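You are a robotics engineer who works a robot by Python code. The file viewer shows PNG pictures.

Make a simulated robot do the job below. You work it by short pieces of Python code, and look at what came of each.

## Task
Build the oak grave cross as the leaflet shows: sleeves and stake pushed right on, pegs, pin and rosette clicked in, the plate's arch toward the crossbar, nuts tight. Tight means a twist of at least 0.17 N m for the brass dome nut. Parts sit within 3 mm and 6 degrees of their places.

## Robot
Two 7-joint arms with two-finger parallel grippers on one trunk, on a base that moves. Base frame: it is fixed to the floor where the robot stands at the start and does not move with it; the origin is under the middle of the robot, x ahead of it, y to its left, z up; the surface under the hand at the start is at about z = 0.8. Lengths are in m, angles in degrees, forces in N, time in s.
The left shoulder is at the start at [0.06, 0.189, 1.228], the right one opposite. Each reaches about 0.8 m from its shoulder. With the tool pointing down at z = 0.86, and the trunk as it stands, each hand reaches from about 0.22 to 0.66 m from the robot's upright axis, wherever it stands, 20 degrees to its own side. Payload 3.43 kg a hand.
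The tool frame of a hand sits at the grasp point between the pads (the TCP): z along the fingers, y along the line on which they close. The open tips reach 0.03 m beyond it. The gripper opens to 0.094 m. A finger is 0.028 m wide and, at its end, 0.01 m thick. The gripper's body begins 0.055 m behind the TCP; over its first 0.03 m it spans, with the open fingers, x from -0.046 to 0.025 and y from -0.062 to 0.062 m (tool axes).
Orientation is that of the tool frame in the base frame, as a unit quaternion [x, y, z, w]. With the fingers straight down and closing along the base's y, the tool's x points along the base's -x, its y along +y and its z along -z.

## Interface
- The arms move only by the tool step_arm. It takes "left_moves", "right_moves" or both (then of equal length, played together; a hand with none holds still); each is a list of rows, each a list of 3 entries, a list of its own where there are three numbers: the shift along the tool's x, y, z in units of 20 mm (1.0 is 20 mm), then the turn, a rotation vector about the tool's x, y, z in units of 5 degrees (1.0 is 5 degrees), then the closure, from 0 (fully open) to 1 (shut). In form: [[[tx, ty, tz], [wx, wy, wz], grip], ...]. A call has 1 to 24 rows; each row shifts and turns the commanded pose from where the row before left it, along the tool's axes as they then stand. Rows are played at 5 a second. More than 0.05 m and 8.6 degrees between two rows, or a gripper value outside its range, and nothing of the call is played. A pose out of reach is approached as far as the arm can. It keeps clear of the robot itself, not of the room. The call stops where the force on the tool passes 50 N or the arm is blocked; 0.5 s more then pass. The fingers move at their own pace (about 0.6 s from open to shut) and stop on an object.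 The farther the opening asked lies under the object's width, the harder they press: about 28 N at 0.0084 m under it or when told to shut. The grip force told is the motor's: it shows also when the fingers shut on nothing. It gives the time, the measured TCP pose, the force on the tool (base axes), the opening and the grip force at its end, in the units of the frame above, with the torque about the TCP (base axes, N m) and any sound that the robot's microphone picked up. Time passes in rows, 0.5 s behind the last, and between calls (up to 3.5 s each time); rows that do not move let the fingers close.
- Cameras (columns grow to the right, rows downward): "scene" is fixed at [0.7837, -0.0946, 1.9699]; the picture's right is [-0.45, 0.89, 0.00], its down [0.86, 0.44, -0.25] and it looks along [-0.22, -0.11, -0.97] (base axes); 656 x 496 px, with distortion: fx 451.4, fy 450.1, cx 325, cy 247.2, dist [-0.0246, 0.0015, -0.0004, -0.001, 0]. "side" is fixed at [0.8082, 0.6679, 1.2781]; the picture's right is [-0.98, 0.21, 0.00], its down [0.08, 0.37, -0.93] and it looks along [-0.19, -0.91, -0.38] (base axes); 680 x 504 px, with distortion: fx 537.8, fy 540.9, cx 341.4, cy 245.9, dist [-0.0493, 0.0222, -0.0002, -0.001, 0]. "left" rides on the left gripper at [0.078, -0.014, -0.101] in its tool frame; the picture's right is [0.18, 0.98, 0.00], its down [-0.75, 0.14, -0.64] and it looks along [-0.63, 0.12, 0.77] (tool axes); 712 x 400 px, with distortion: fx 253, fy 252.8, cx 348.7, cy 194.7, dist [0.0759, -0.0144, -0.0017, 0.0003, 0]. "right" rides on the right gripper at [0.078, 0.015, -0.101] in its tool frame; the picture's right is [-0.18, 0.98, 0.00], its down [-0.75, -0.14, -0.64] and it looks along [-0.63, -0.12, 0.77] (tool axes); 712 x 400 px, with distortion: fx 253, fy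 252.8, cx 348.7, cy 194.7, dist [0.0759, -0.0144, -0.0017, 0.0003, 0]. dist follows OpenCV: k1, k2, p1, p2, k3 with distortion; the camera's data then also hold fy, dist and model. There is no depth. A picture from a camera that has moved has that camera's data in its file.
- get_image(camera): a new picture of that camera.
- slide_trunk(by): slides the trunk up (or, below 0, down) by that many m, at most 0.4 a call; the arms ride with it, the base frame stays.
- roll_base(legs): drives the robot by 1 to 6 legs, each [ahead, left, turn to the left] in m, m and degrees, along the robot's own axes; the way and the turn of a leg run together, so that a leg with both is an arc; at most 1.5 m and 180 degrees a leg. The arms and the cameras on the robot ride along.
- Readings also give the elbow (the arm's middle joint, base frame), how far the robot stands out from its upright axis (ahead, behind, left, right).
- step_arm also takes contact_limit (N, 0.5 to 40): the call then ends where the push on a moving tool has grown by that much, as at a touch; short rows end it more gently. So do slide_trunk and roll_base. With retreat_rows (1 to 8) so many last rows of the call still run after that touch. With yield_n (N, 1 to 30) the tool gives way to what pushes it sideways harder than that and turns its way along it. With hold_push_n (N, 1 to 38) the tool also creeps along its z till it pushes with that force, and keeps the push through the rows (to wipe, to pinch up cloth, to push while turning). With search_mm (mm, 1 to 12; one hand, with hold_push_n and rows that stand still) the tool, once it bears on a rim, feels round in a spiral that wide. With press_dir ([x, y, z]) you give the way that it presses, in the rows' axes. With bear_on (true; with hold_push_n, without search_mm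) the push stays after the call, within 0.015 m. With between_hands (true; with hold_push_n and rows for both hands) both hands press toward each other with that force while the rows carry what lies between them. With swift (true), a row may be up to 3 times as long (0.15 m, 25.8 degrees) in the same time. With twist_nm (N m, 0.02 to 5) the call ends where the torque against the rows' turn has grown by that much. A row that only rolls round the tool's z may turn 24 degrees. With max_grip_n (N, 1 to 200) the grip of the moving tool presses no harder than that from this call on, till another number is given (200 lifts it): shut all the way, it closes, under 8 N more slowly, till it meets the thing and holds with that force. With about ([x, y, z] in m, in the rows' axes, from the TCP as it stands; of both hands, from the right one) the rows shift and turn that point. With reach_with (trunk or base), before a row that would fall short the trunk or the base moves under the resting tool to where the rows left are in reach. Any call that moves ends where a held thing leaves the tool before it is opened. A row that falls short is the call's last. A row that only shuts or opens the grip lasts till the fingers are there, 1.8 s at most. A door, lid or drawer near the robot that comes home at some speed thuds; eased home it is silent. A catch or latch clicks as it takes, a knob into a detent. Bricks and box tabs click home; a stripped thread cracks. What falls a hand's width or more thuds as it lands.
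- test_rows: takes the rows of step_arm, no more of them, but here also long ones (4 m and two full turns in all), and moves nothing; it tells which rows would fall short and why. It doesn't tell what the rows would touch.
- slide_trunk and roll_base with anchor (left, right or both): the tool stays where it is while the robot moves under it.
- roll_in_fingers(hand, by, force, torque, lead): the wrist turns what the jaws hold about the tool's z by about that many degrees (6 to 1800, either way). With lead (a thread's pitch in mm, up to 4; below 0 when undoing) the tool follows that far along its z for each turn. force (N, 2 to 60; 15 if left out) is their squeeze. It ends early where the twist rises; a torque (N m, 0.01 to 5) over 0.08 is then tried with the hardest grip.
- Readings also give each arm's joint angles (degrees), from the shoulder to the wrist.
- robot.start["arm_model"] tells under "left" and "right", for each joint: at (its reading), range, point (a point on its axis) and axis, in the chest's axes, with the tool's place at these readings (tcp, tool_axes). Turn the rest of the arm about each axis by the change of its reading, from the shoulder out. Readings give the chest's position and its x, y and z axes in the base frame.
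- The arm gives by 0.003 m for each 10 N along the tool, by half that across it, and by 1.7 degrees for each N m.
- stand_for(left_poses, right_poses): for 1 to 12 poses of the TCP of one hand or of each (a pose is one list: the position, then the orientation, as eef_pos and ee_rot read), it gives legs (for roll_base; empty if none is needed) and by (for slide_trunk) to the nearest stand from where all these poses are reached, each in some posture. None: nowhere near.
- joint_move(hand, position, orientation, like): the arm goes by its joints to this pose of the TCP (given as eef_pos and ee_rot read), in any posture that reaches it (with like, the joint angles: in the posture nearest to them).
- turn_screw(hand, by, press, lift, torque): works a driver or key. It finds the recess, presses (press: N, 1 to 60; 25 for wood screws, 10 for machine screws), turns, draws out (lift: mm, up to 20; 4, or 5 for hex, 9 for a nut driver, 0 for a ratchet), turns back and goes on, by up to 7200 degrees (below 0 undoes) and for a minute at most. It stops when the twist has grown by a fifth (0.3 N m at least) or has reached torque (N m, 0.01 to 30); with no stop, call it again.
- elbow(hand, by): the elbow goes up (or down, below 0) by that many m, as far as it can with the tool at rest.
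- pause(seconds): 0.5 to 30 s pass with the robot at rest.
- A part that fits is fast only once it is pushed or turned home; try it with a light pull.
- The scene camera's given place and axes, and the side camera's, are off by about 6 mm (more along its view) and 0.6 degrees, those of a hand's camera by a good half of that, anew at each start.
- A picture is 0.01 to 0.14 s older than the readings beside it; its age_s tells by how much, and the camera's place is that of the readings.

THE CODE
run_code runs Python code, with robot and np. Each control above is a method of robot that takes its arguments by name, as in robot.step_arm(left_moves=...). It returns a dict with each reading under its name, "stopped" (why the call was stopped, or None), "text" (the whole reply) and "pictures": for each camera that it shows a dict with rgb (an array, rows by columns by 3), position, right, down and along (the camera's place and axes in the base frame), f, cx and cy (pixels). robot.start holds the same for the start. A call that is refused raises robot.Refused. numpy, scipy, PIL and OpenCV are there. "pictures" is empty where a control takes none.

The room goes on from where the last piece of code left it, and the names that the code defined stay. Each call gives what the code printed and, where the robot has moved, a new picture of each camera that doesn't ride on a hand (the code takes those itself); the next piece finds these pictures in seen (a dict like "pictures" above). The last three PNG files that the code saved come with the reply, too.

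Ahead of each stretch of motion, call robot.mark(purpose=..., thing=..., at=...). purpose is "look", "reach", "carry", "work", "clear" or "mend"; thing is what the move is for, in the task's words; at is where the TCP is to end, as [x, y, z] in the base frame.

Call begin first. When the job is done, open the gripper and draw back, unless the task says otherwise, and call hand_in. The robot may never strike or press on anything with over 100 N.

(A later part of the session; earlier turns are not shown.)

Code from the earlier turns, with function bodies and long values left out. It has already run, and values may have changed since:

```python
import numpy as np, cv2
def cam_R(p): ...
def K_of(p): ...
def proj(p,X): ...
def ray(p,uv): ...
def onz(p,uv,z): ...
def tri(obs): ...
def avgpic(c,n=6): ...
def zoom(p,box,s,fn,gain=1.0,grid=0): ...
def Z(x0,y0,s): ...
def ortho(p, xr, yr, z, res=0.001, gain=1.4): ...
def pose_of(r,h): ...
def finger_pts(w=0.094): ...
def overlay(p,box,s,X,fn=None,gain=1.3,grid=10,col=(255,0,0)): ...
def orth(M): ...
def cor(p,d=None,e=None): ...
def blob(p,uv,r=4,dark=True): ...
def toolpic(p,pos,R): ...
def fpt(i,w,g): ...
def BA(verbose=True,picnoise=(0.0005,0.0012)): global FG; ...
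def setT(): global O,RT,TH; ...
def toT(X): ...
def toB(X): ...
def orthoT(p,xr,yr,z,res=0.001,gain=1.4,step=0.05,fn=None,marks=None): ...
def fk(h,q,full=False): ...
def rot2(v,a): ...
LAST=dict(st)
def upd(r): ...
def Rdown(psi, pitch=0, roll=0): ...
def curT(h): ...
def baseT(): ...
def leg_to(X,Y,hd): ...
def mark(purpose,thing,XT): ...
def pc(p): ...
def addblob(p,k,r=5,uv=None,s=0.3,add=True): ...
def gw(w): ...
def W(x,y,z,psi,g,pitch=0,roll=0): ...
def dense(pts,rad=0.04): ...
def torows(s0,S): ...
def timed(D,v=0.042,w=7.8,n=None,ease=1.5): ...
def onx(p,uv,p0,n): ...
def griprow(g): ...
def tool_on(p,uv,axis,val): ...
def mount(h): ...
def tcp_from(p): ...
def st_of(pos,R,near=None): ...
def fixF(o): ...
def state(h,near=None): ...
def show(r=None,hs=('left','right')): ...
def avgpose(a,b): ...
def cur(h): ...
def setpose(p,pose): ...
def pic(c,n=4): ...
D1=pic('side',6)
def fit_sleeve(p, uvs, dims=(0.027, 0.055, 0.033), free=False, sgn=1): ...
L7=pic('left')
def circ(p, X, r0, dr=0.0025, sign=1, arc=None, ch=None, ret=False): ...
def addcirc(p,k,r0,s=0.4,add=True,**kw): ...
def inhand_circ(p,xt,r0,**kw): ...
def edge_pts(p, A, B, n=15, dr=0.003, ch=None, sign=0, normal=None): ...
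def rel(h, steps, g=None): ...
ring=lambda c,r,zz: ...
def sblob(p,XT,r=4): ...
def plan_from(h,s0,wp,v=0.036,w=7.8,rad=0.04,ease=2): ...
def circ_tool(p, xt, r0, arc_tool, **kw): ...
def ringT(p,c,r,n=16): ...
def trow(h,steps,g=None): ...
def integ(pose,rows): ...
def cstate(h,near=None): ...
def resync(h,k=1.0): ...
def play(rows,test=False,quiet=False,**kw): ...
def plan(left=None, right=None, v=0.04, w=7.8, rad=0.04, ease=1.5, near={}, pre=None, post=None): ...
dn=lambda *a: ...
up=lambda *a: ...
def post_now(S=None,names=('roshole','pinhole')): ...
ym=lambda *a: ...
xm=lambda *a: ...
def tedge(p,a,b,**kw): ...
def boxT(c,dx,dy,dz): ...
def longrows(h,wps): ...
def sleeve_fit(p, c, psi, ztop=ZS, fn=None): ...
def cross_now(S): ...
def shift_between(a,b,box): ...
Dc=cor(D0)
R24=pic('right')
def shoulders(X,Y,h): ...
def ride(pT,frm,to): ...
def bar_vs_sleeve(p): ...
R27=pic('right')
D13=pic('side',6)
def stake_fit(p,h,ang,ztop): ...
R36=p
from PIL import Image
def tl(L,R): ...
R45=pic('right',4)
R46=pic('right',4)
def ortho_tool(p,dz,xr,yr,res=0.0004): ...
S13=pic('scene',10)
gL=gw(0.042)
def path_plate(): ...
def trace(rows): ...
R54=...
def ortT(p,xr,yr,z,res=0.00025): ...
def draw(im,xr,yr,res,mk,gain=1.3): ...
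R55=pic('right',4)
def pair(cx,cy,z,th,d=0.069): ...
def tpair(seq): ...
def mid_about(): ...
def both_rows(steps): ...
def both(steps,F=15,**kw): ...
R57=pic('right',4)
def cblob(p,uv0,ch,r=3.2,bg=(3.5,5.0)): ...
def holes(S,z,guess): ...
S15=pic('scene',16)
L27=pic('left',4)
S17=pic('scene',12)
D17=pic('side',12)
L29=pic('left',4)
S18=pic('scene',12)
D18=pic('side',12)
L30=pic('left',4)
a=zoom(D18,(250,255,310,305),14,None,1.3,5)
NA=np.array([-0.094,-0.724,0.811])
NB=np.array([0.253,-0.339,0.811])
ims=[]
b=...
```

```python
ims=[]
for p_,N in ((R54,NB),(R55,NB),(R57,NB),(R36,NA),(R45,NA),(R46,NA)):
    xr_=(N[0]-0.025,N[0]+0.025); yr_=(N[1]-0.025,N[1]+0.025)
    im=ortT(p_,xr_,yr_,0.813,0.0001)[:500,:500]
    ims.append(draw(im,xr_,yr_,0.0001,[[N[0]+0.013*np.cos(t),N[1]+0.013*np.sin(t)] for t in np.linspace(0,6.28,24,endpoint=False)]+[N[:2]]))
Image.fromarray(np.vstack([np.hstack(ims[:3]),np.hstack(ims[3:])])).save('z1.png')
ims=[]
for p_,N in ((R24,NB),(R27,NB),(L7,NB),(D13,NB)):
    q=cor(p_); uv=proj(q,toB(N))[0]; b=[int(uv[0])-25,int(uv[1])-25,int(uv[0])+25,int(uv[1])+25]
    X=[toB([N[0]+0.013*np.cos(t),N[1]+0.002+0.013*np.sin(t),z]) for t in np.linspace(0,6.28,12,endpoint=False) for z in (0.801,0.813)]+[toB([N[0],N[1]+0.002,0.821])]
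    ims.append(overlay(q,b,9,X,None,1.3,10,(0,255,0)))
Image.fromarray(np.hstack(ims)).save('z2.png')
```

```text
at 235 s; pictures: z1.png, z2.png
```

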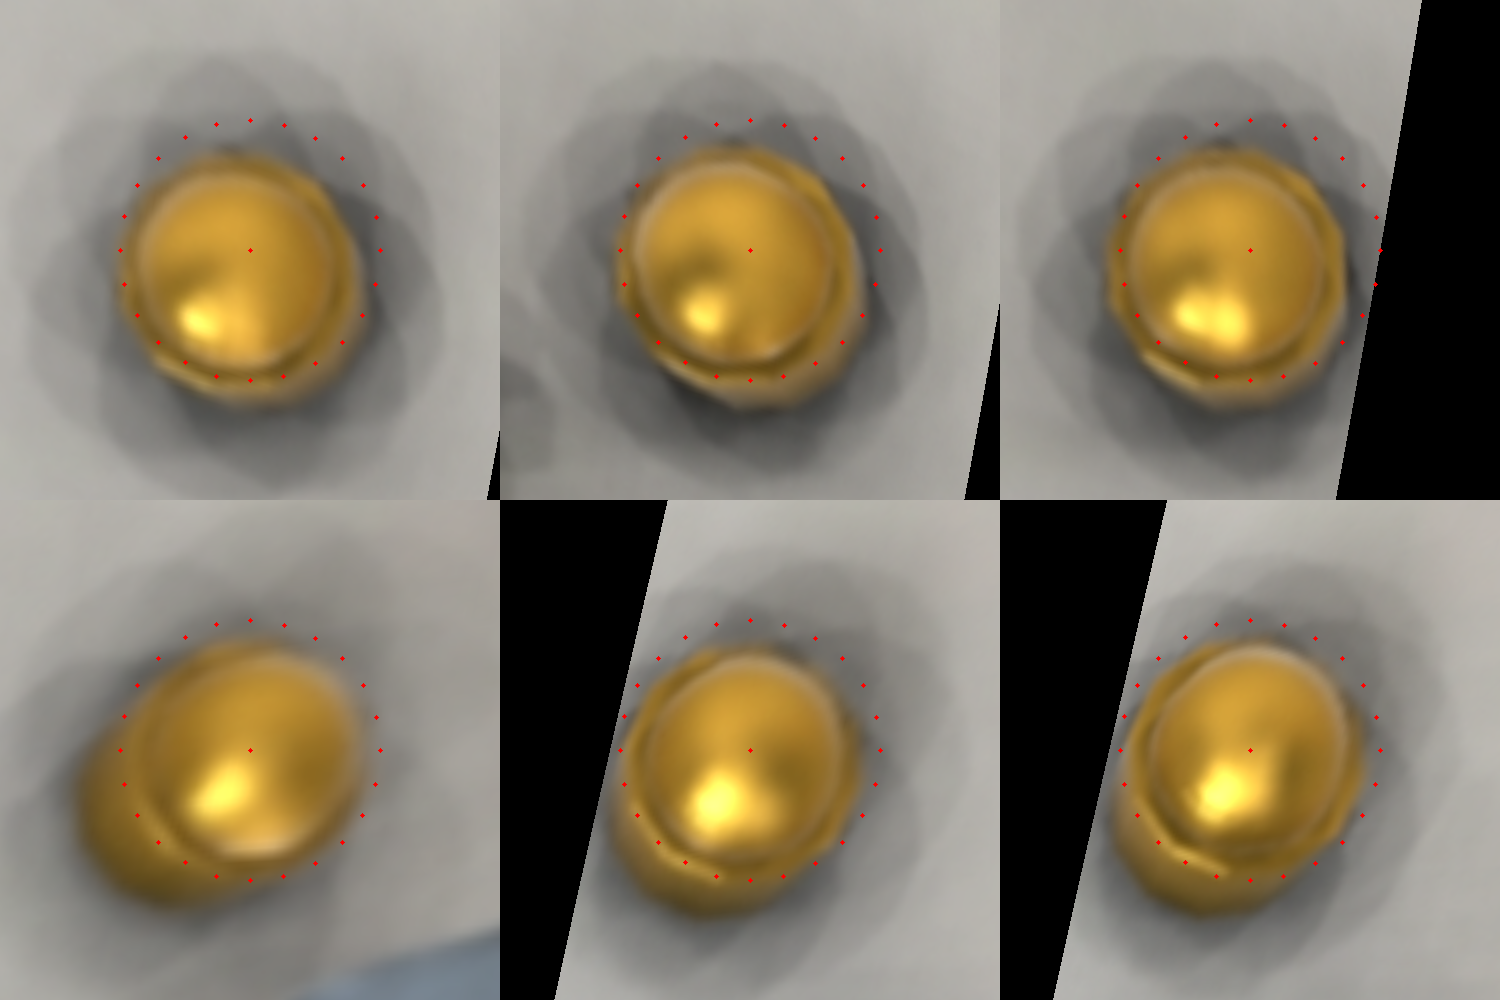

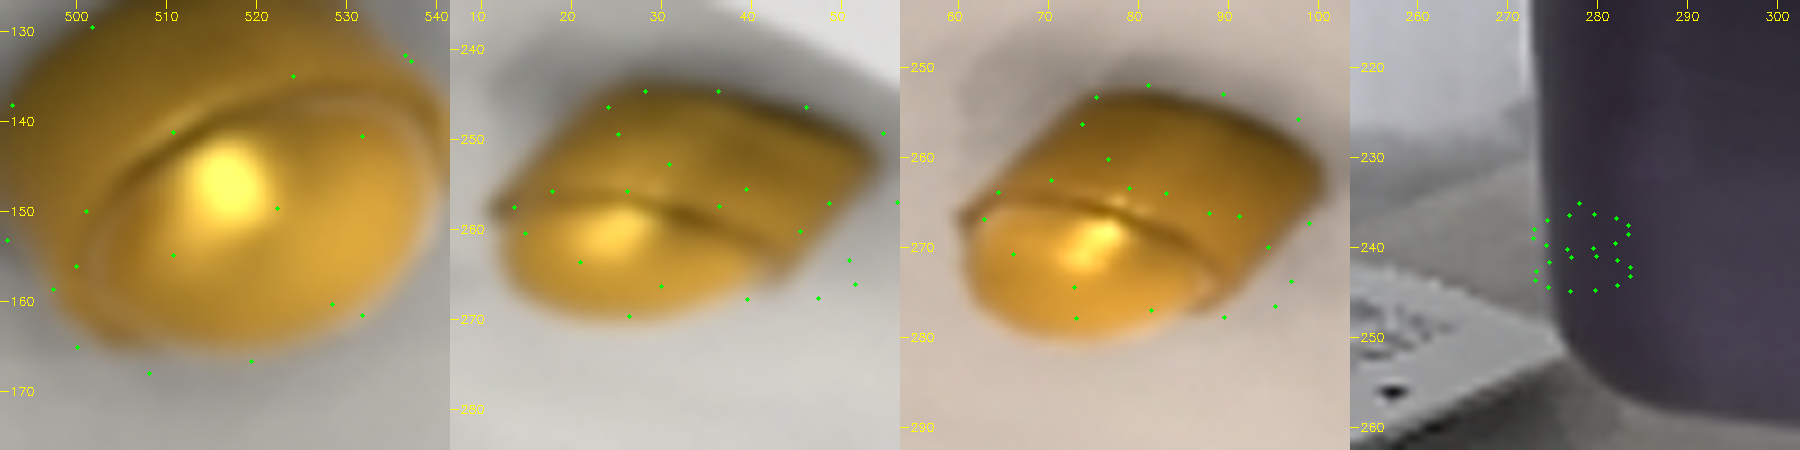

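```python
Xc=toB([0.223,-0.40,1.067])
ims=[]
for p_ in (Dc,D1,S13):
    q=cor(p_); uv=proj(q,Xc)[0]; b=[int(uv[0])-20,int(uv[1])-20,int(uv[0])+20,int(uv[1])+20]; print(uv)
    ims.append(overlay(q,b,14,[Xc],None,1.2,5,(255,0,0)))
Image.fromarray(np.hstack(ims)).save('z1.png')
```

```text
[295.38496296 131.22980517]
[302.19732794 129.1897455 ]
[163.7261899  190.15160463]
at 235 s; pictures: z1.png
```

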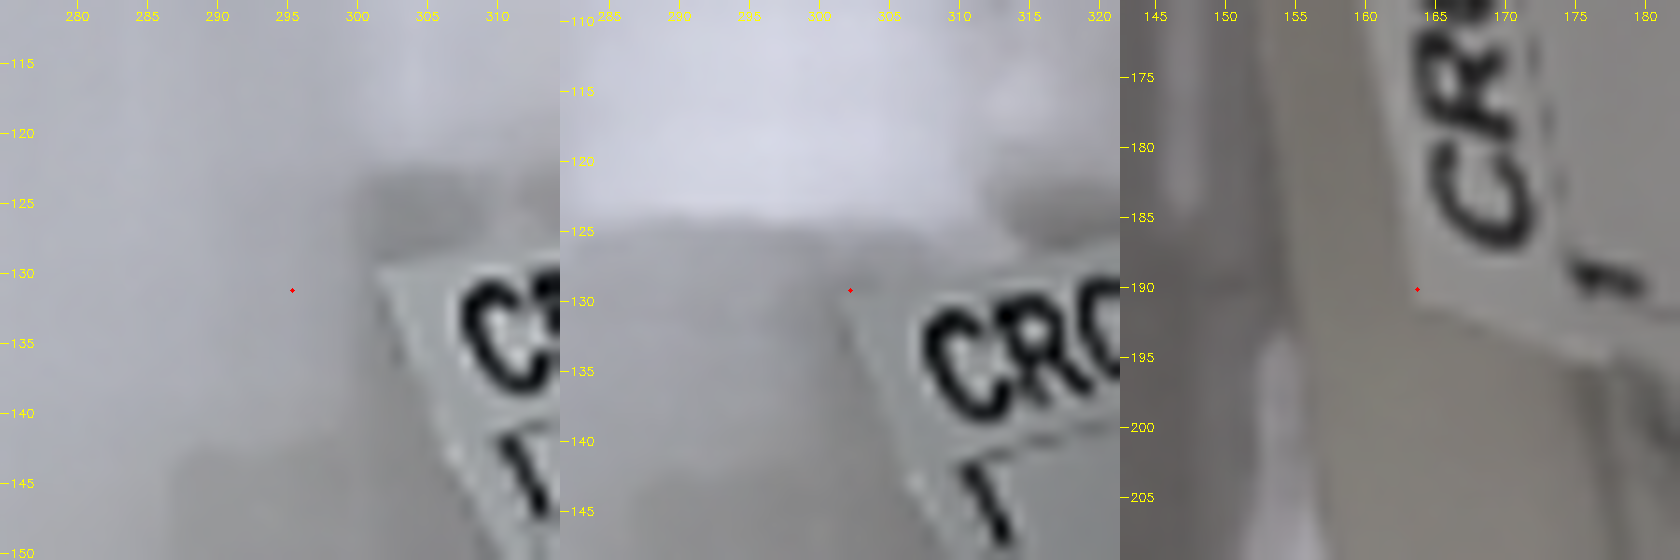

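```python
cp=np.array(LAST['chest position']); CA=np.array(LAST['chest axes'])
T_,A_,ps=fk('right',LAST['right_joint angles'],True)
tb=lambda p: cp+p@CA
print(toT(tb(T_)).round(3),[toT(tb(p)).round(3).tolist() for p in ps])
w6=tb(ps[5]); w5=tb(ps[4]); ax=np.cross(w5-w6,[0,0,1]); ax/=np.linalg.norm(ax); fd=(w5-w6)/np.linalg.norm(w5-w6)
X=[w6+fd*s+ax*l for s in (0,0.03,0.06,0.09,0.12) for l in (-0.05,-0.04,0,0.04,0.05)]
a=overlay(cor(S18),(215,235,305,335),9,X,None,1.2,10,(0,255,0))
b=overlay(cor(D18),(220,90,310,250),6,X,None,1.3,10,(0,255,0))
Image.fromarray(np.hstack([a,b[:900]])).save('z1.png')
```

```text
[ 0.067 -0.132  0.877] [[-0.223, -0.463, 1.124], [-0.223, -0.463, 1.224], [-0.142, -0.369, 1.323], [-0.035, -0.247, 1.31], [0.01, -0.195, 1.247], [0.063, -0.134, 1.082], [0.065, -0.133, 1.012]]
at 235 s; pictures: z1.png
```

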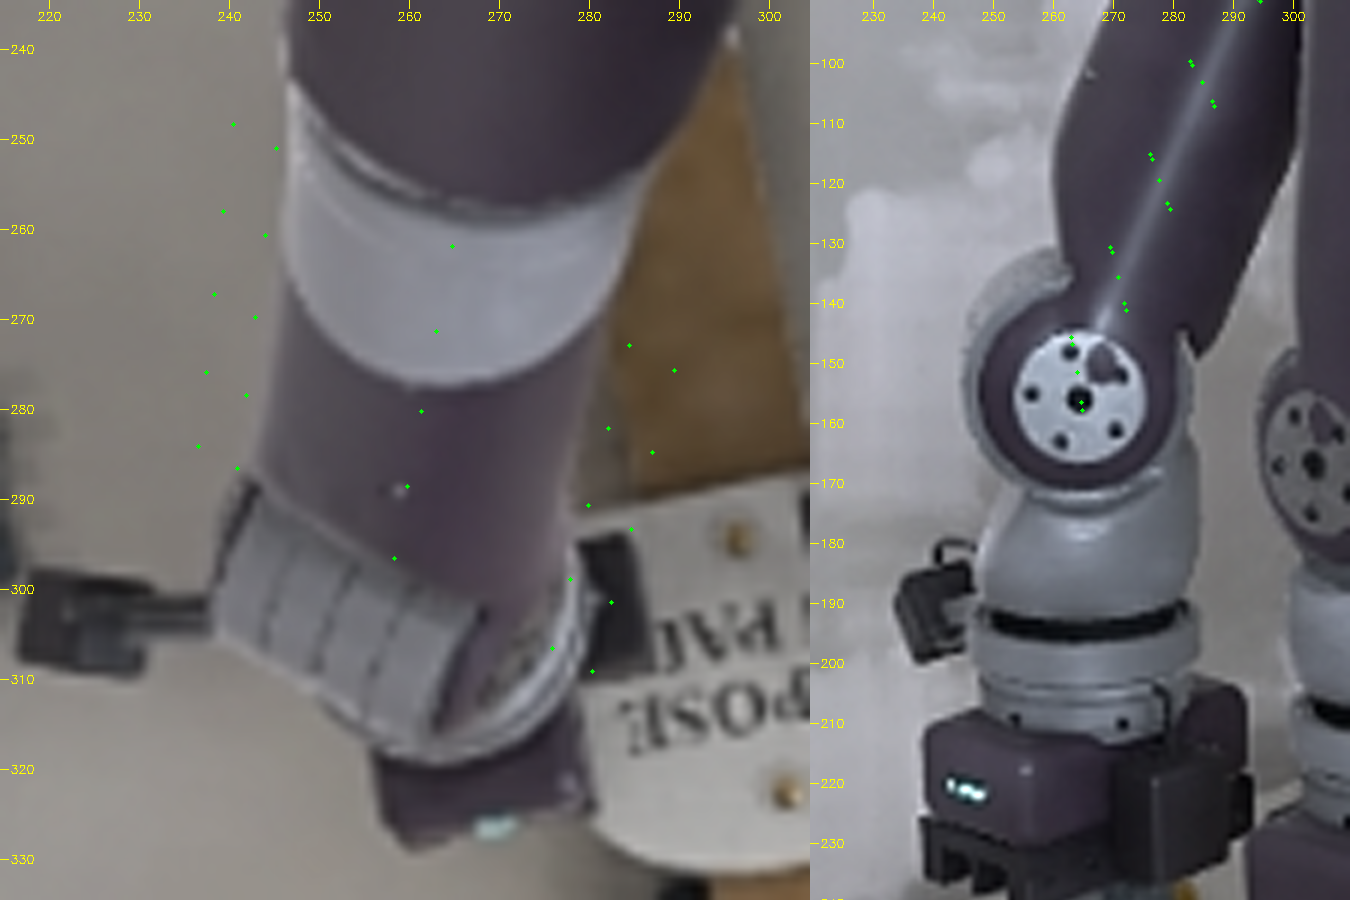

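```python
mark('clear','plate',[0.078,-0.131,0.882])
r=play(trow('left',[(0.0025,0,-0.0007),(0.004,0,0),(0.006,0,-0.004)])|trow('right',[(0.0025,0,-0.0002),(0.004,0,0),(0.006,0,-0.004)]),quiet=True)
resync('left'); resync('right'); show(r)
NB=np.array([0.2508,-0.3378]); NA=np.array([-0.096,-0.7229]); gN=gw(0.042)
def path_nb():
    sr=cstate('right',180)
    a=plan(right=[W(0.085,-0.133,0.925,170,gN),W(0.17,-0.19,0.93,85,gN),W(0.243,-0.285,0.90,20,gN),W(NB[0],NB[1],0.866,10,gN)],rad=0.04,w=8.45,near={'right':180},post={'right':dn(3,1.5)})['right_moves']
    b=plan(left=[W(-0.085,-0.13,0.925,0,gL),W(-0.15,0.03,0.97,0,gL)],rad=0.03,v=0.03)['left_moves']
    return {'left_moves':b+[griprow(gL)]*(len(a)-len(b)),'right_moves':a}
rows=path_nb(); tr=trace(rows)
for (pl,Rl),(pr,Rr) in zip(tr['left'],tr['right']):
    cam=toT(pr+Rr@np.array([0.078,0.015,-0.101]))
    print(st_of(pl,Rl)[:4].round(3),st_of(pr,Rr)[:4].round(3),'Rcam',cam.round(3))
play(rows,test=True);
```

```text
t 236.3 stopped: None
left [ -73.3 -132.7  880.8   -0.7   -0.1    0.1] F [-0.1 -0.4  0.4] M [ 0.04 -0.   -0.02] w 0.042 gf 0.1 q [-29.0, 42.4, 30.8, 101.9, -0.2, 4.7, 0.2]
right [  75.1 -132.8  879.3  179.7   -0.1   -0. ] F [ 0.5 -0.4  0.4] M [-0.02  0.   -0.03] w 0.0142 gf 0.1 q [-19.6, 52.2, 29.8, 70.6, 0.0, 27.3, -131.8]
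base [-0.365 -0.32  28.324] chest z 1.223
[-0.076 -0.132  0.89  -0.52 ] [  0.078  -0.133   0.892 176.963] Rcam [ 0.155 -0.152  0.993]
[-0.084 -0.126  0.916 -0.151] [  0.086  -0.136   0.911 168.692] Rcam [ 0.16  -0.166  1.011]
[-0.095 -0.106  0.932 -0.001] [  0.095  -0.14    0.919 160.421] Rcam [ 0.163 -0.181  1.02 ]
[-0.105 -0.08   0.939 -0.   ] [  0.103  -0.145   0.924 152.149] Rcam [ 0.165 -0.195  1.025]
[-0.116 -0.055  0.946 -0.   ] [  0.111  -0.151   0.926 143.878] Rcam [ 0.165 -0.209  1.027]
[-0.126 -0.029  0.953 -0.   ] [  0.119  -0.156   0.927 135.606] Rcam [ 0.165 -0.221  1.028]
[-0.136 -0.004  0.96  -0.   ] [  0.128  -0.162   0.928 127.335] Rcam [ 0.163 -0.233  1.029]
[-0.147  0.022  0.968 -0.   ] [  0.136  -0.167   0.928 119.064] Rcam [ 0.161 -0.243  1.029]
[-0.15  0.03  0.97 -0.  ] [  0.144  -0.173   0.928 110.792] Rcam [ 0.158 -0.251  1.029]
[-0.15  0.03  0.97 -0.  ] [  0.153  -0.179   0.928 102.521] Rcam [ 0.155 -0.259  1.029]
[-0.15  0.03  0.97 -0.  ] [ 0.161 -0.186  0.928 94.249] Rcam [ 0.152 -0.265  1.029]
[-0.15  0.03  0.97 -0.  ] [ 0.17  -0.194  0.927 85.978] Rcam [ 0.149 -0.271  1.028]
[-0.15  0.03  0.97 -0.  ] [ 0.179 -0.203  0.925 77.707] Rcam [ 0.147 -0.276  1.026]
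[-0.15  0.03  0.97 -0.  ] [ 0.188 -0.213  0.923 69.435] Rcam [ 0.146 -0.281  1.024]
[-0.15  0.03  0.97 -0.  ] [ 0.197 -0.225  0.919 61.164] Rcam [ 0.146 -0.286  1.02 ]
[-0.15  0.03  0.97 -0.  ] [ 0.206 -0.237  0.915 52.892] Rcam [ 0.147 -0.29   1.016]
[-0.15  0.03  0.97 -0.  ] [ 0.215 -0.249  0.911 44.621] Rcam [ 0.149 -0.293  1.012]
[-0.15  0.03  0.97 -0.  ] [ 0.225 -0.261  0.907 36.35 ] Rcam [ 0.153 -0.296  1.008]
[-0.15  0.03  0.97 -0.  ] [ 0.234 -0.276  0.902 28.078] Rcam [ 0.158 -0.3    1.003]
[-0.15  0.03  0.97 -0.  ] [ 0.242 -0.296  0.893 19.807] Rcam [ 0.164 -0.308  0.994]
[-0.15  0.03  0.97 -0.  ] [ 0.249 -0.327  0.877 12.14 ] Rcam [ 0.17  -0.328  0.978]
[-0.15  0.03  0.97 -0.  ] [ 0.251 -0.338  0.87  10.   ] Rcam [ 0.171 -0.337  0.971]
[-0.15  0.03  0.97 -0.  ] [ 0.251 -0.338  0.867 10.   ] Rcam [ 0.171 -0.337  0.968]
[-0.15  0.03  0.97 -0.  ] [ 0.251 -0.338  0.866 10.   ] Rcam [ 0.171 -0.337  0.967]
24 rows: every row is in reach
at 236 s; pictures: scene, side
```

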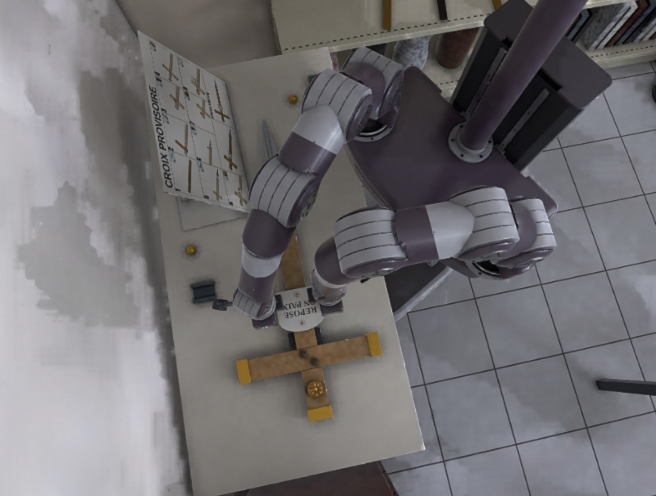

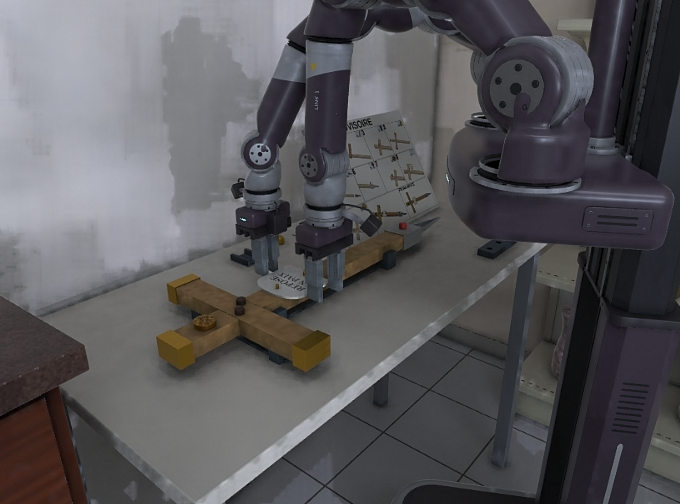

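```python
mark('reach','brass dome nut',[NB[0],NB[1],0.866])
r=play(rows)
R61=pic('right',4); S19=pic('scene',10); D19=pic('side',10)
X=[toB([NB[0]+0.012*np.cos(t),NB[1]+0.012*np.sin(t),z]) for t in np.linspace(0,6.28,24,endpoint=False) for z in (0.801,0.8145)]
overlay(cor(R61),(290,80,410,180),8,X,'c.png',1.3,10,(0,255,0))
Image.fromarray(np.clip(R61['rgb'],0,255).astype(np.uint8)).resize((1424,800),Image.LANCZOS).save('l.png')
```

```text
left meas-cmd [-0.4 -0.  -0.6]
right meas-cmd [ 0.1 -0.9 -1.5]
t 241.4 stopped: None
left [-150.4   30.   969.4   -0.1    0.1    0. ] F [ 0.   0.  -0.7] M [-0.01  0.01 -0.02] w 0.042 gf 0.0 q [4.2, 24.1, 29.5, 116.0, 0.1, 10.4, -32.8]
right [ 250.9 -338.7  864.5    9.8   -0.1    0. ] F [-0.2  0.  -1.1] M [-0.01  0.01 -0.03] w 0.042 gf 0.0 q [13.7, 63.1, 23.2, 58.1, -0.1, 35.4, 4.9]
base [-0.365 -0.32  28.324] chest z 1.2235
at 241 s; pictures: scene, side, c.png, l.png
```

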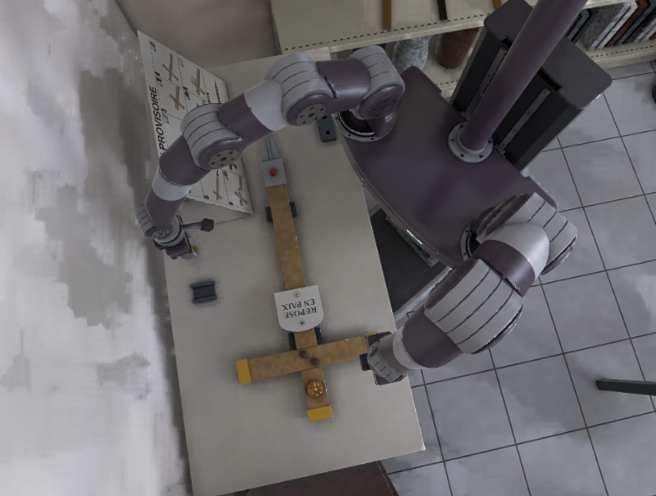

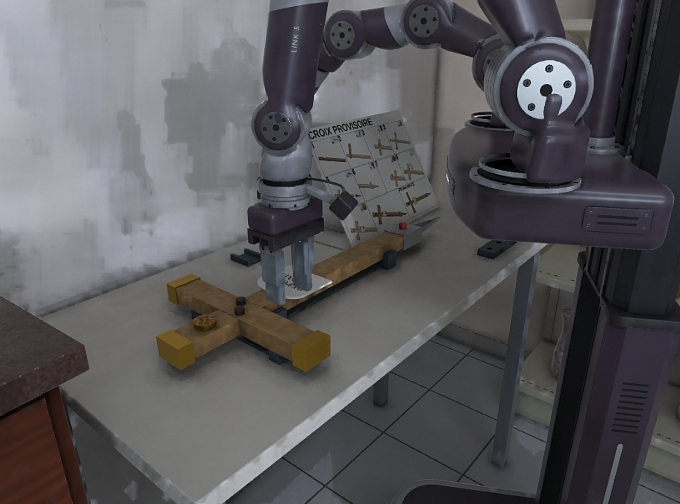

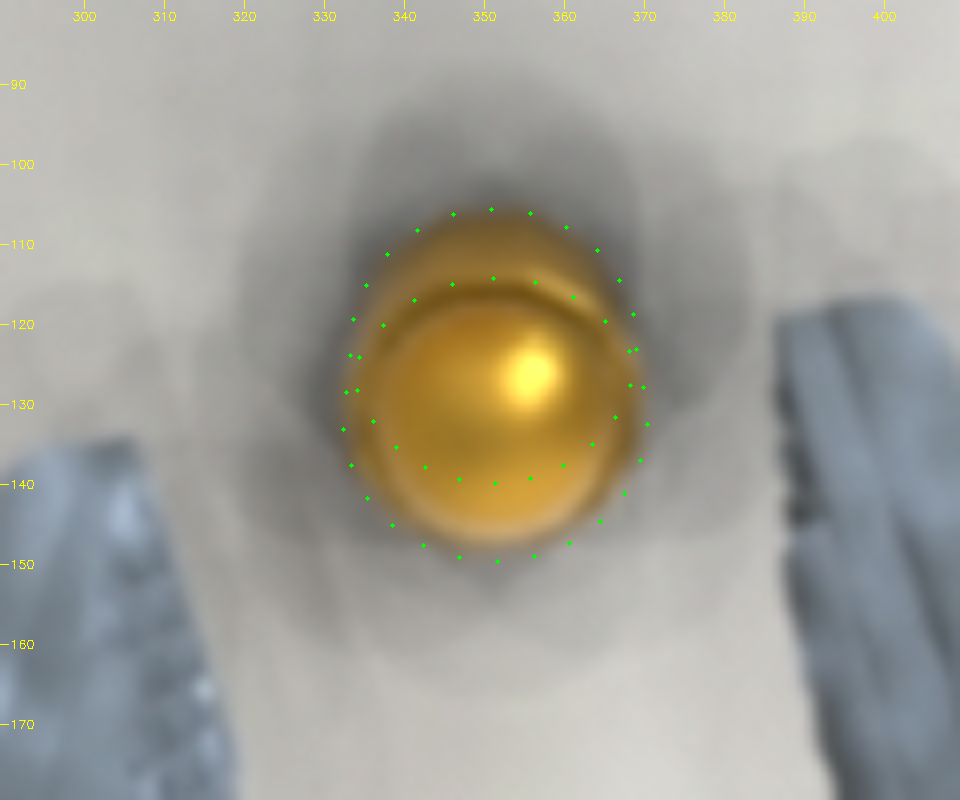

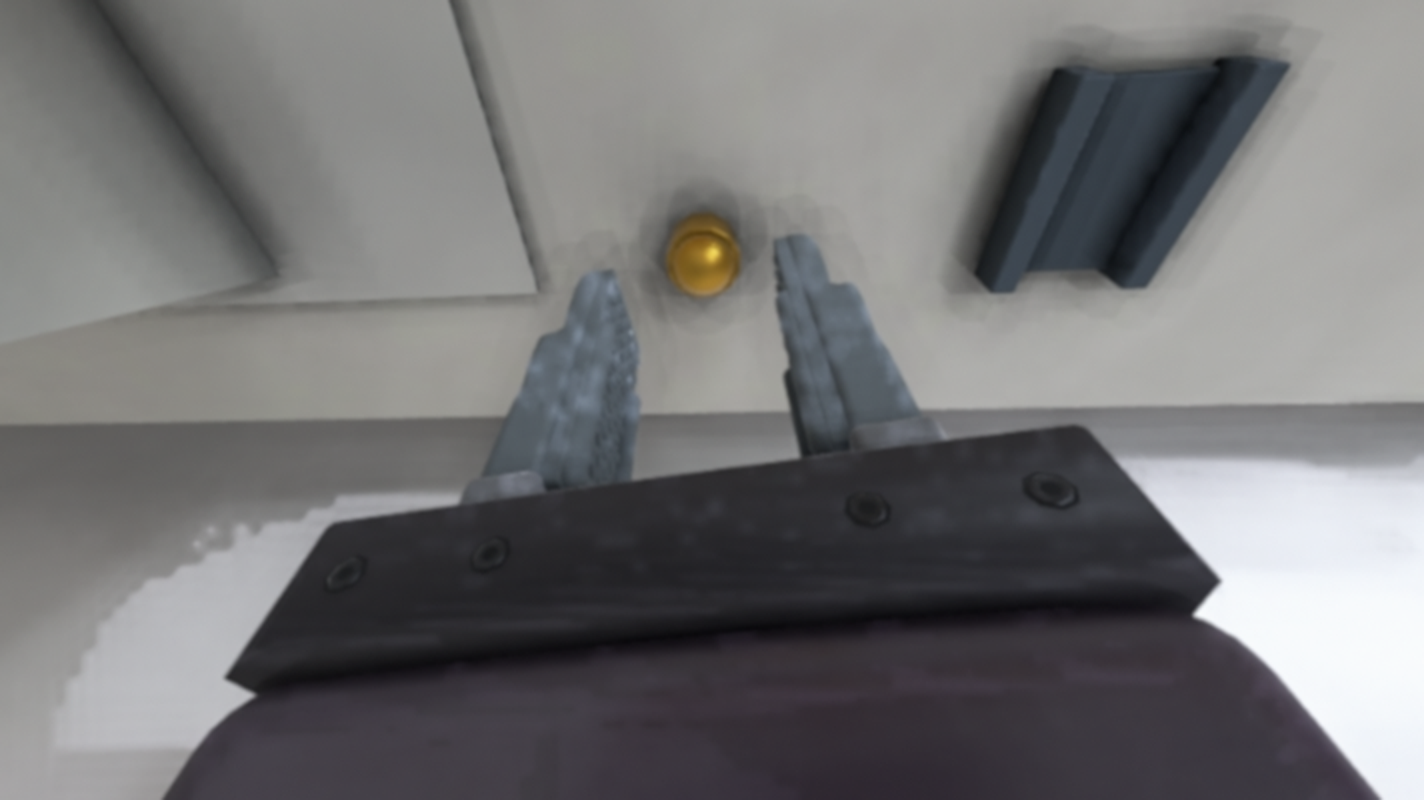

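```python
mark('reach','brass dome nut',[NB[0],NB[1],0.834])
r=play(trow('right',[(0.0001,0.0003,0.009),(0.0001,0.0003,0.012),(0,0,0.007),(0,0,0.003)]))
R62=pic('right',4)
dz=R62['tcp'][0][2]-0.801
overlay(cor(R62),(295,100,405,195),9,ringT(R62,[0,0,dz],0.012,24)+ringT(R62,[0,0,dz-0.0135],0.012,24),'c.png',1.3,10,(0,255,0));
```

```text
right meas-cmd [0.8 0.2 0.2]
t 242.4 stopped: None
right [ 251.3 -337.2  834.9    9.8   -0.2    0. ] F [0.8 0.2 0.4] M [ 0.01 -0.05  0.  ] w 0.042 gf 0.1 q [13.5, 68.6, 22.4, 54.2, -0.1, 34.5, 5.0]
base [-0.365 -0.32  28.324] chest z 1.2235
at 242 s; pictures: scene, side, c.png
```

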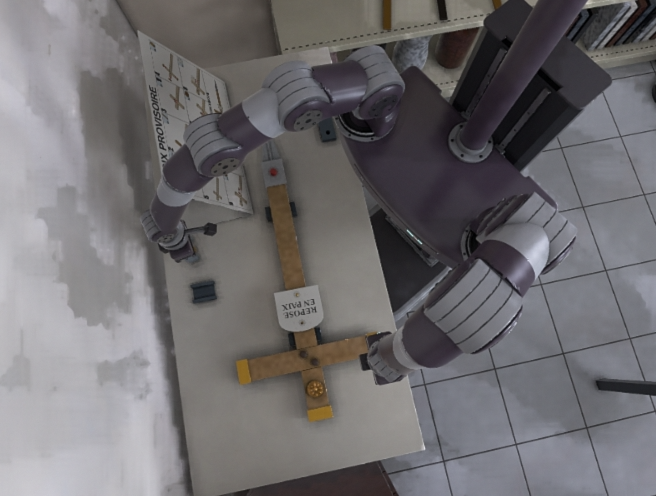

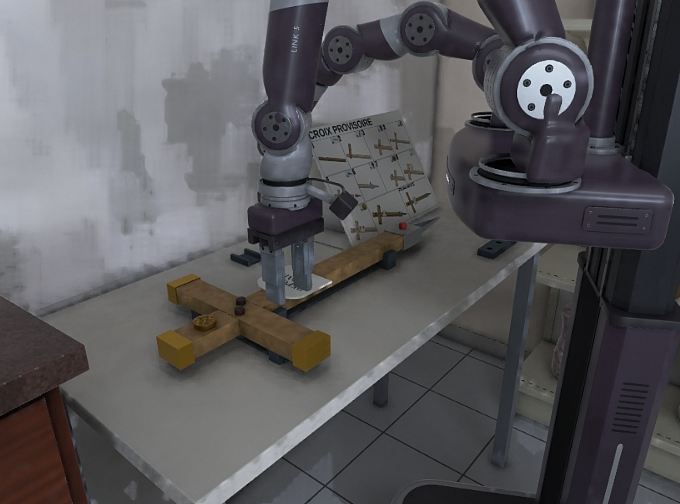

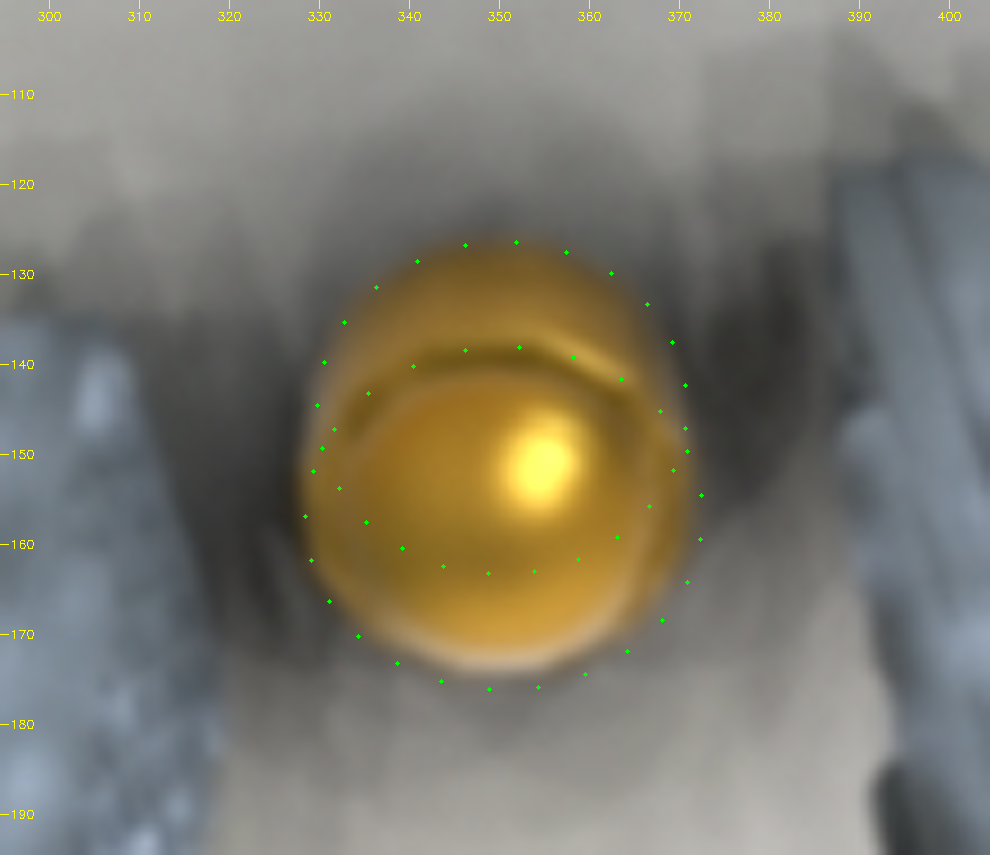

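```python
r=play({'right_moves':trow('right',[(0.0002,-0.0003,0.0007)])['right_moves']+[griprow(1)]})
R63=pic('right',4)
STA=np.array([-0.0012,-0.0872]); STB=np.array([-0.0012,-0.1571])
if 0.020<r['right_grip_width']<0.026:
    mark('carry','brass dome nut',[STA[0],STA[1],0.931])
    resync('right',0.5)
    rows=plan(right=[W(0.243,-0.315,0.885,14,1),W(0.19,-0.25,0.93,42,1),W(STA[0]+0.02,STA[1]-0.012,0.94,112,1),W(STA[0],STA[1],0.931,120,1)],rad=0.04,w=8.2,pre={'right':up(2,5,9)},post={'right':dn(2,1)})
    t=play(rows,test=True)
    if 'every row' in t['text']:
        r=play(rows)
        R64=pic('right',4); dz=R64['tcp'][0][2]-0.8645
        a=overlay(cor(R63),(295,90,405,195),8,ringT(R63,[0,0,0.0332],0.012,24)+ringT(R63,[0,0,0.0197],0.012,24),None,1.3,10,(0,255,0))
        b=overlay(cor(R64),(295,90,405,195),8,ringT(R64,[0,0,0.0332],0.012,24)+ringT(R64,[0,0,dz],0.0025,12)+ringT(R64,[0,0,dz+0.008],0.003,12),None,1.1,10,(0,255,0))
        Image.fromarray(np.hstack([a,b])).save('c.png')
        Image.fromarray(np.clip(R64['rgb'],0,255).astype(np.uint8)).resize((1424,800),Image.LANCZOS).save('l.png')
```

```text
right meas-cmd [0.5 0.6 0.1]
t 243.1 stopped: None
right [ 251.1 -337.2  834.2    9.8   -0.1    0.1] F [ 0.2 -0.7  0.9] M [-0.01  0.01  0.  ] w 0.0228 gf 28.0 q [13.5, 68.8, 22.4, 54.1, -0.1, 34.6, 5.0]
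base [-0.365 -0.32  28.324] chest z 1.2235
21 rows: every row is in reach
right meas-cmd [-0.4  0.1 -0.1]
t 248.2 stopped: None
right [ -1.6 -87.1 930.9 120.    0.   -0. ] F [ 0.   0.4 -0.5] M [0.02 0.02 0.03] w 0.0228 gf 28.2 q [-31.0, 42.4, 30.8, 77.0, -0.2, 29.7, -60.5]
base [-0.365 -0.32  28.324] chest z 1.2234
at 248 s; pictures: scene, side, c.png, l.png
```

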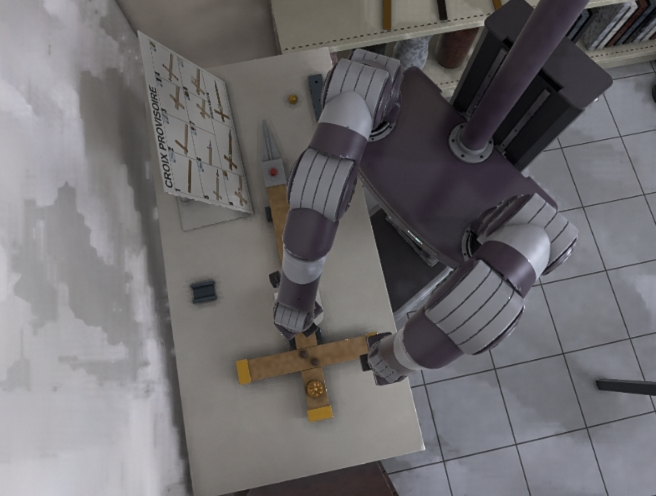

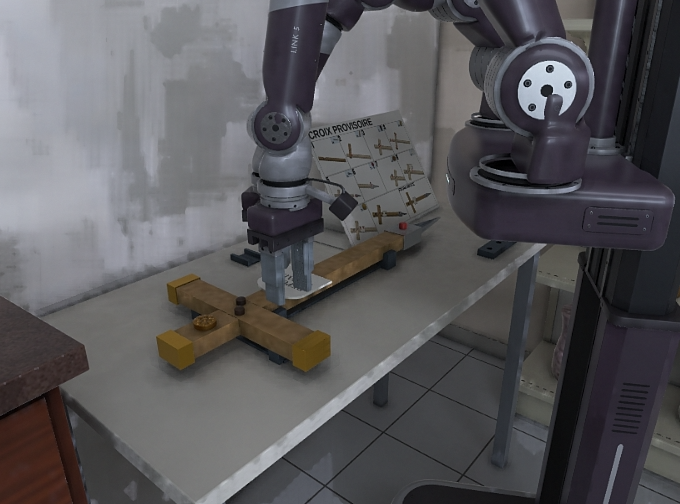

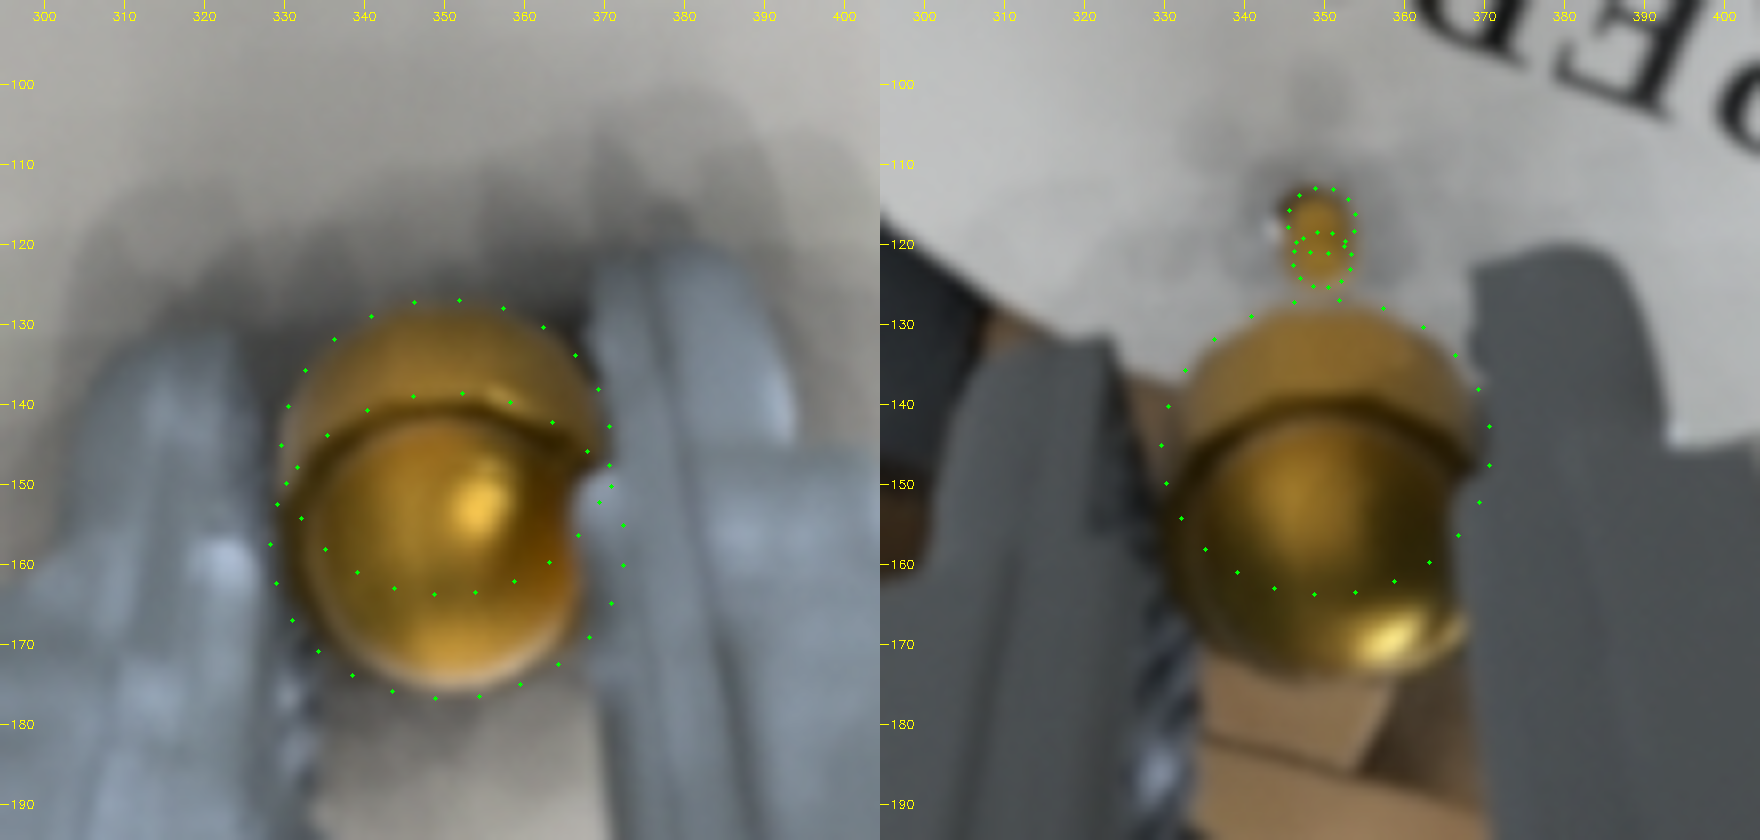

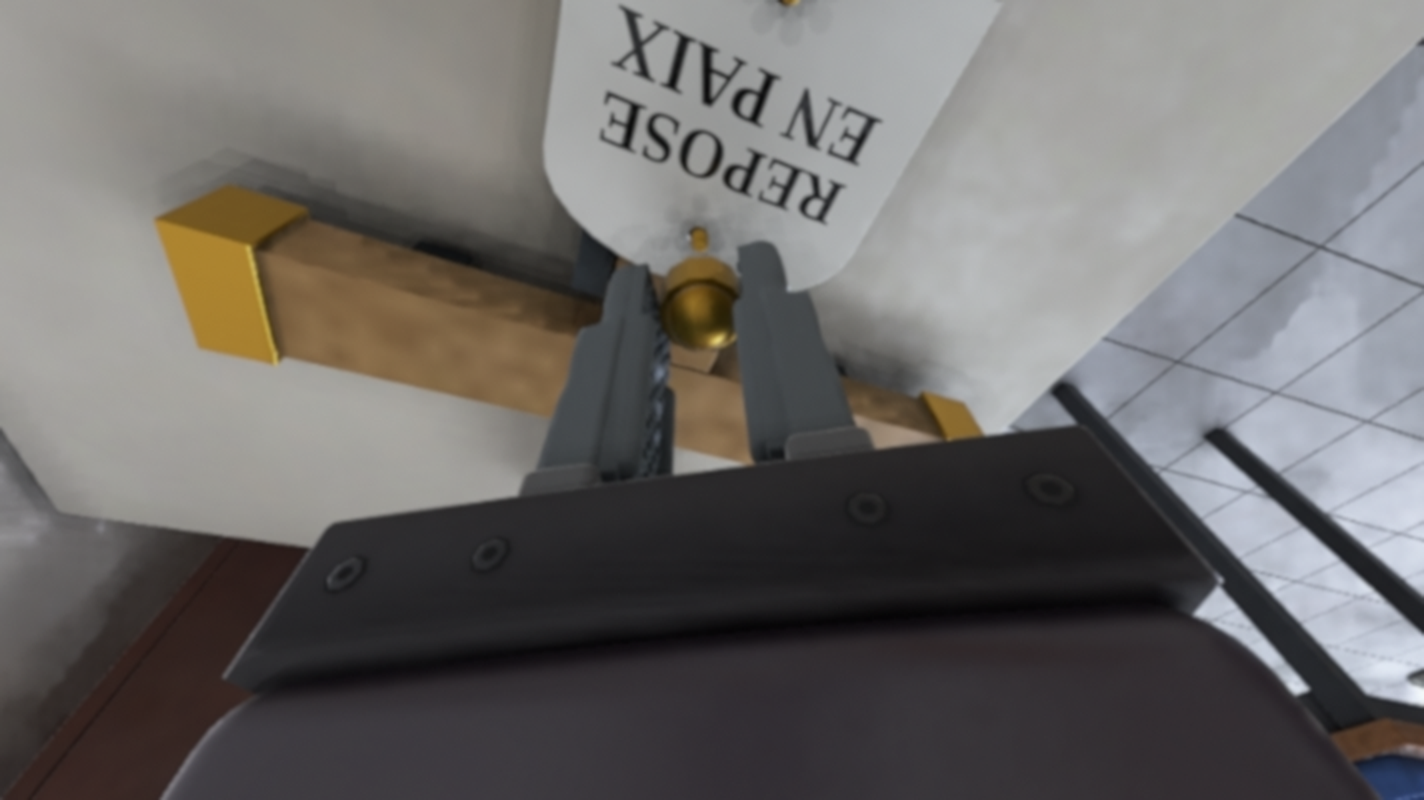

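```python
mark('carry','brass dome nut',[STA[0],STA[1],0.897])
r=play(trow('right',[(0,-0.0001,0.009),(0,-0.0001,0.012),(0,0,0.006),(0,0,0.003)]))
R65=pic('right',4)
def drift(pa,pb,za,zb,xr,yr,res=0.0003):
    A=ortho_tool(pa,za,xr,yr,res).mean(2).astype(np.float32); B=ortho_tool(pb,zb,xr,yr,res).mean(2).astype(np.float32)
    M=np.eye(2,3,dtype=np.float32); cc,M=cv2.findTransformECC(A,B,M,cv2.MOTION_AFFINE,(3,200,1e-7),None,3)
    h,w=A.shape; c=np.array([w/2,h/2,1]); d=M@c-c[:2]; sc=np.sqrt(abs(np.linalg.det(M[:,:2])))
    return np.array([-d[1],d[0]])*res,sc,cc,A,B
za=R64['tcp'][0][2]-0.8565; zb=za-0.030
for e in (-0.001,0,0.001):
    d,sc,cc,A,B=drift(R64,R65,za,zb+e,(0.016,0.056),(-0.035,0.045)); print(e,(d*1e3).round(2),round(sc,4),round(cc,4))
Image.fromarray(np.hstack([A,B]).clip(0,255).astype(np.uint8)).resize((A.shape[1]*6,A.shape[0]*3)).save('c.png')
```

```text
right meas-cmd [-1.1 -0.1  0.5]
t 249.5 stopped: None
right [ -2.2 -87.2 901.4 120.    0.    0. ] F [ 0.   0.2 -0.5] M [ 0.    0.02 -0.01] w 0.0228 gf 27.7 q [-31.2, 46.9, 31.4, 74.3, -0.3, 27.3, -60.3]
base [-0.365 -0.32  28.324] chest z 1.2234
-0.001 [ 1.76 -0.37] 0.9916 0.943
0 [ 1.52 -0.42] 0.9986 0.9449
0.001 [ 1.27 -0.48] 1.0056 0.9413
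at 249 s; pictures: scene, side, c.png
```

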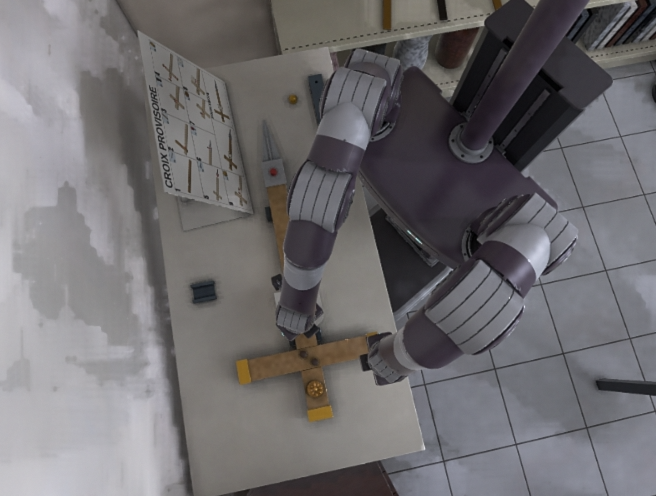

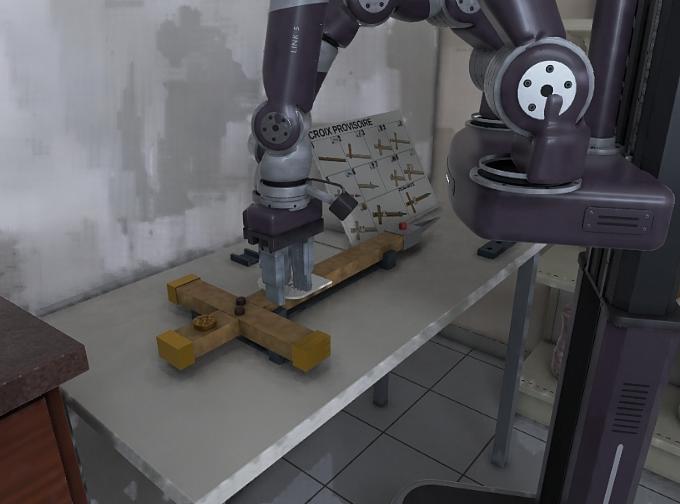

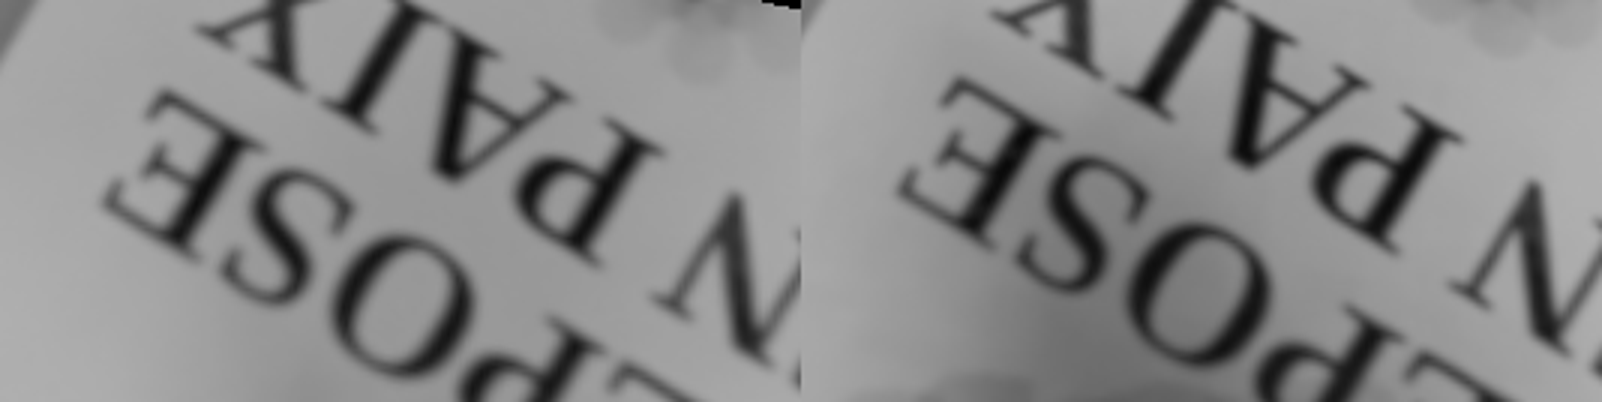

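```python
r=play(trow('right',[(0.0014,-0.0005,0.001)]),quiet=True)
R66=pic('right',4)
def drift1(pa,pb,za,zb,xr=(0.016,0.056),yr=(-0.035,0.045)):
    o=[drift(pa,pb,za,zb+e,xr,yr) for e in (-0.001,0.001)]
    t=(1-o[0][1])/(o[1][1]-o[0][1]); return o[0][0]+(o[1][0]-o[0][0])*t, zb-0.001+0.002*t, o[0][2]
d,zz,cc=drift1(R64,R66,za,za-0.031); print((d*1e3).round(2),zz,cc)
if np.hypot(d[0],d[1]-0.0002)<0.0006:
    mark('work','brass dome nut',[STA[0],STA[1],0.895])
    r=play(trow('right',[(0,0,0.0012)]*8),contact_limit=3.5)
    R67=pic('right',4); d,zz,cc=drift1(R64,R67,za,R67['tcp'][0][2]-0.8565); print((d*1e3).round(2),zz,cc)
    overlay(cor(R67),(295,90,405,195),8,ringT(R67,[0,0,0.0332],0.012,24),'c.png',1.2,10,(0,255,0))
```

```text
[-0.78 -0.07] 0.044208141420510244 0.9292376097503112
at 250 s; pictures: scene, side
```

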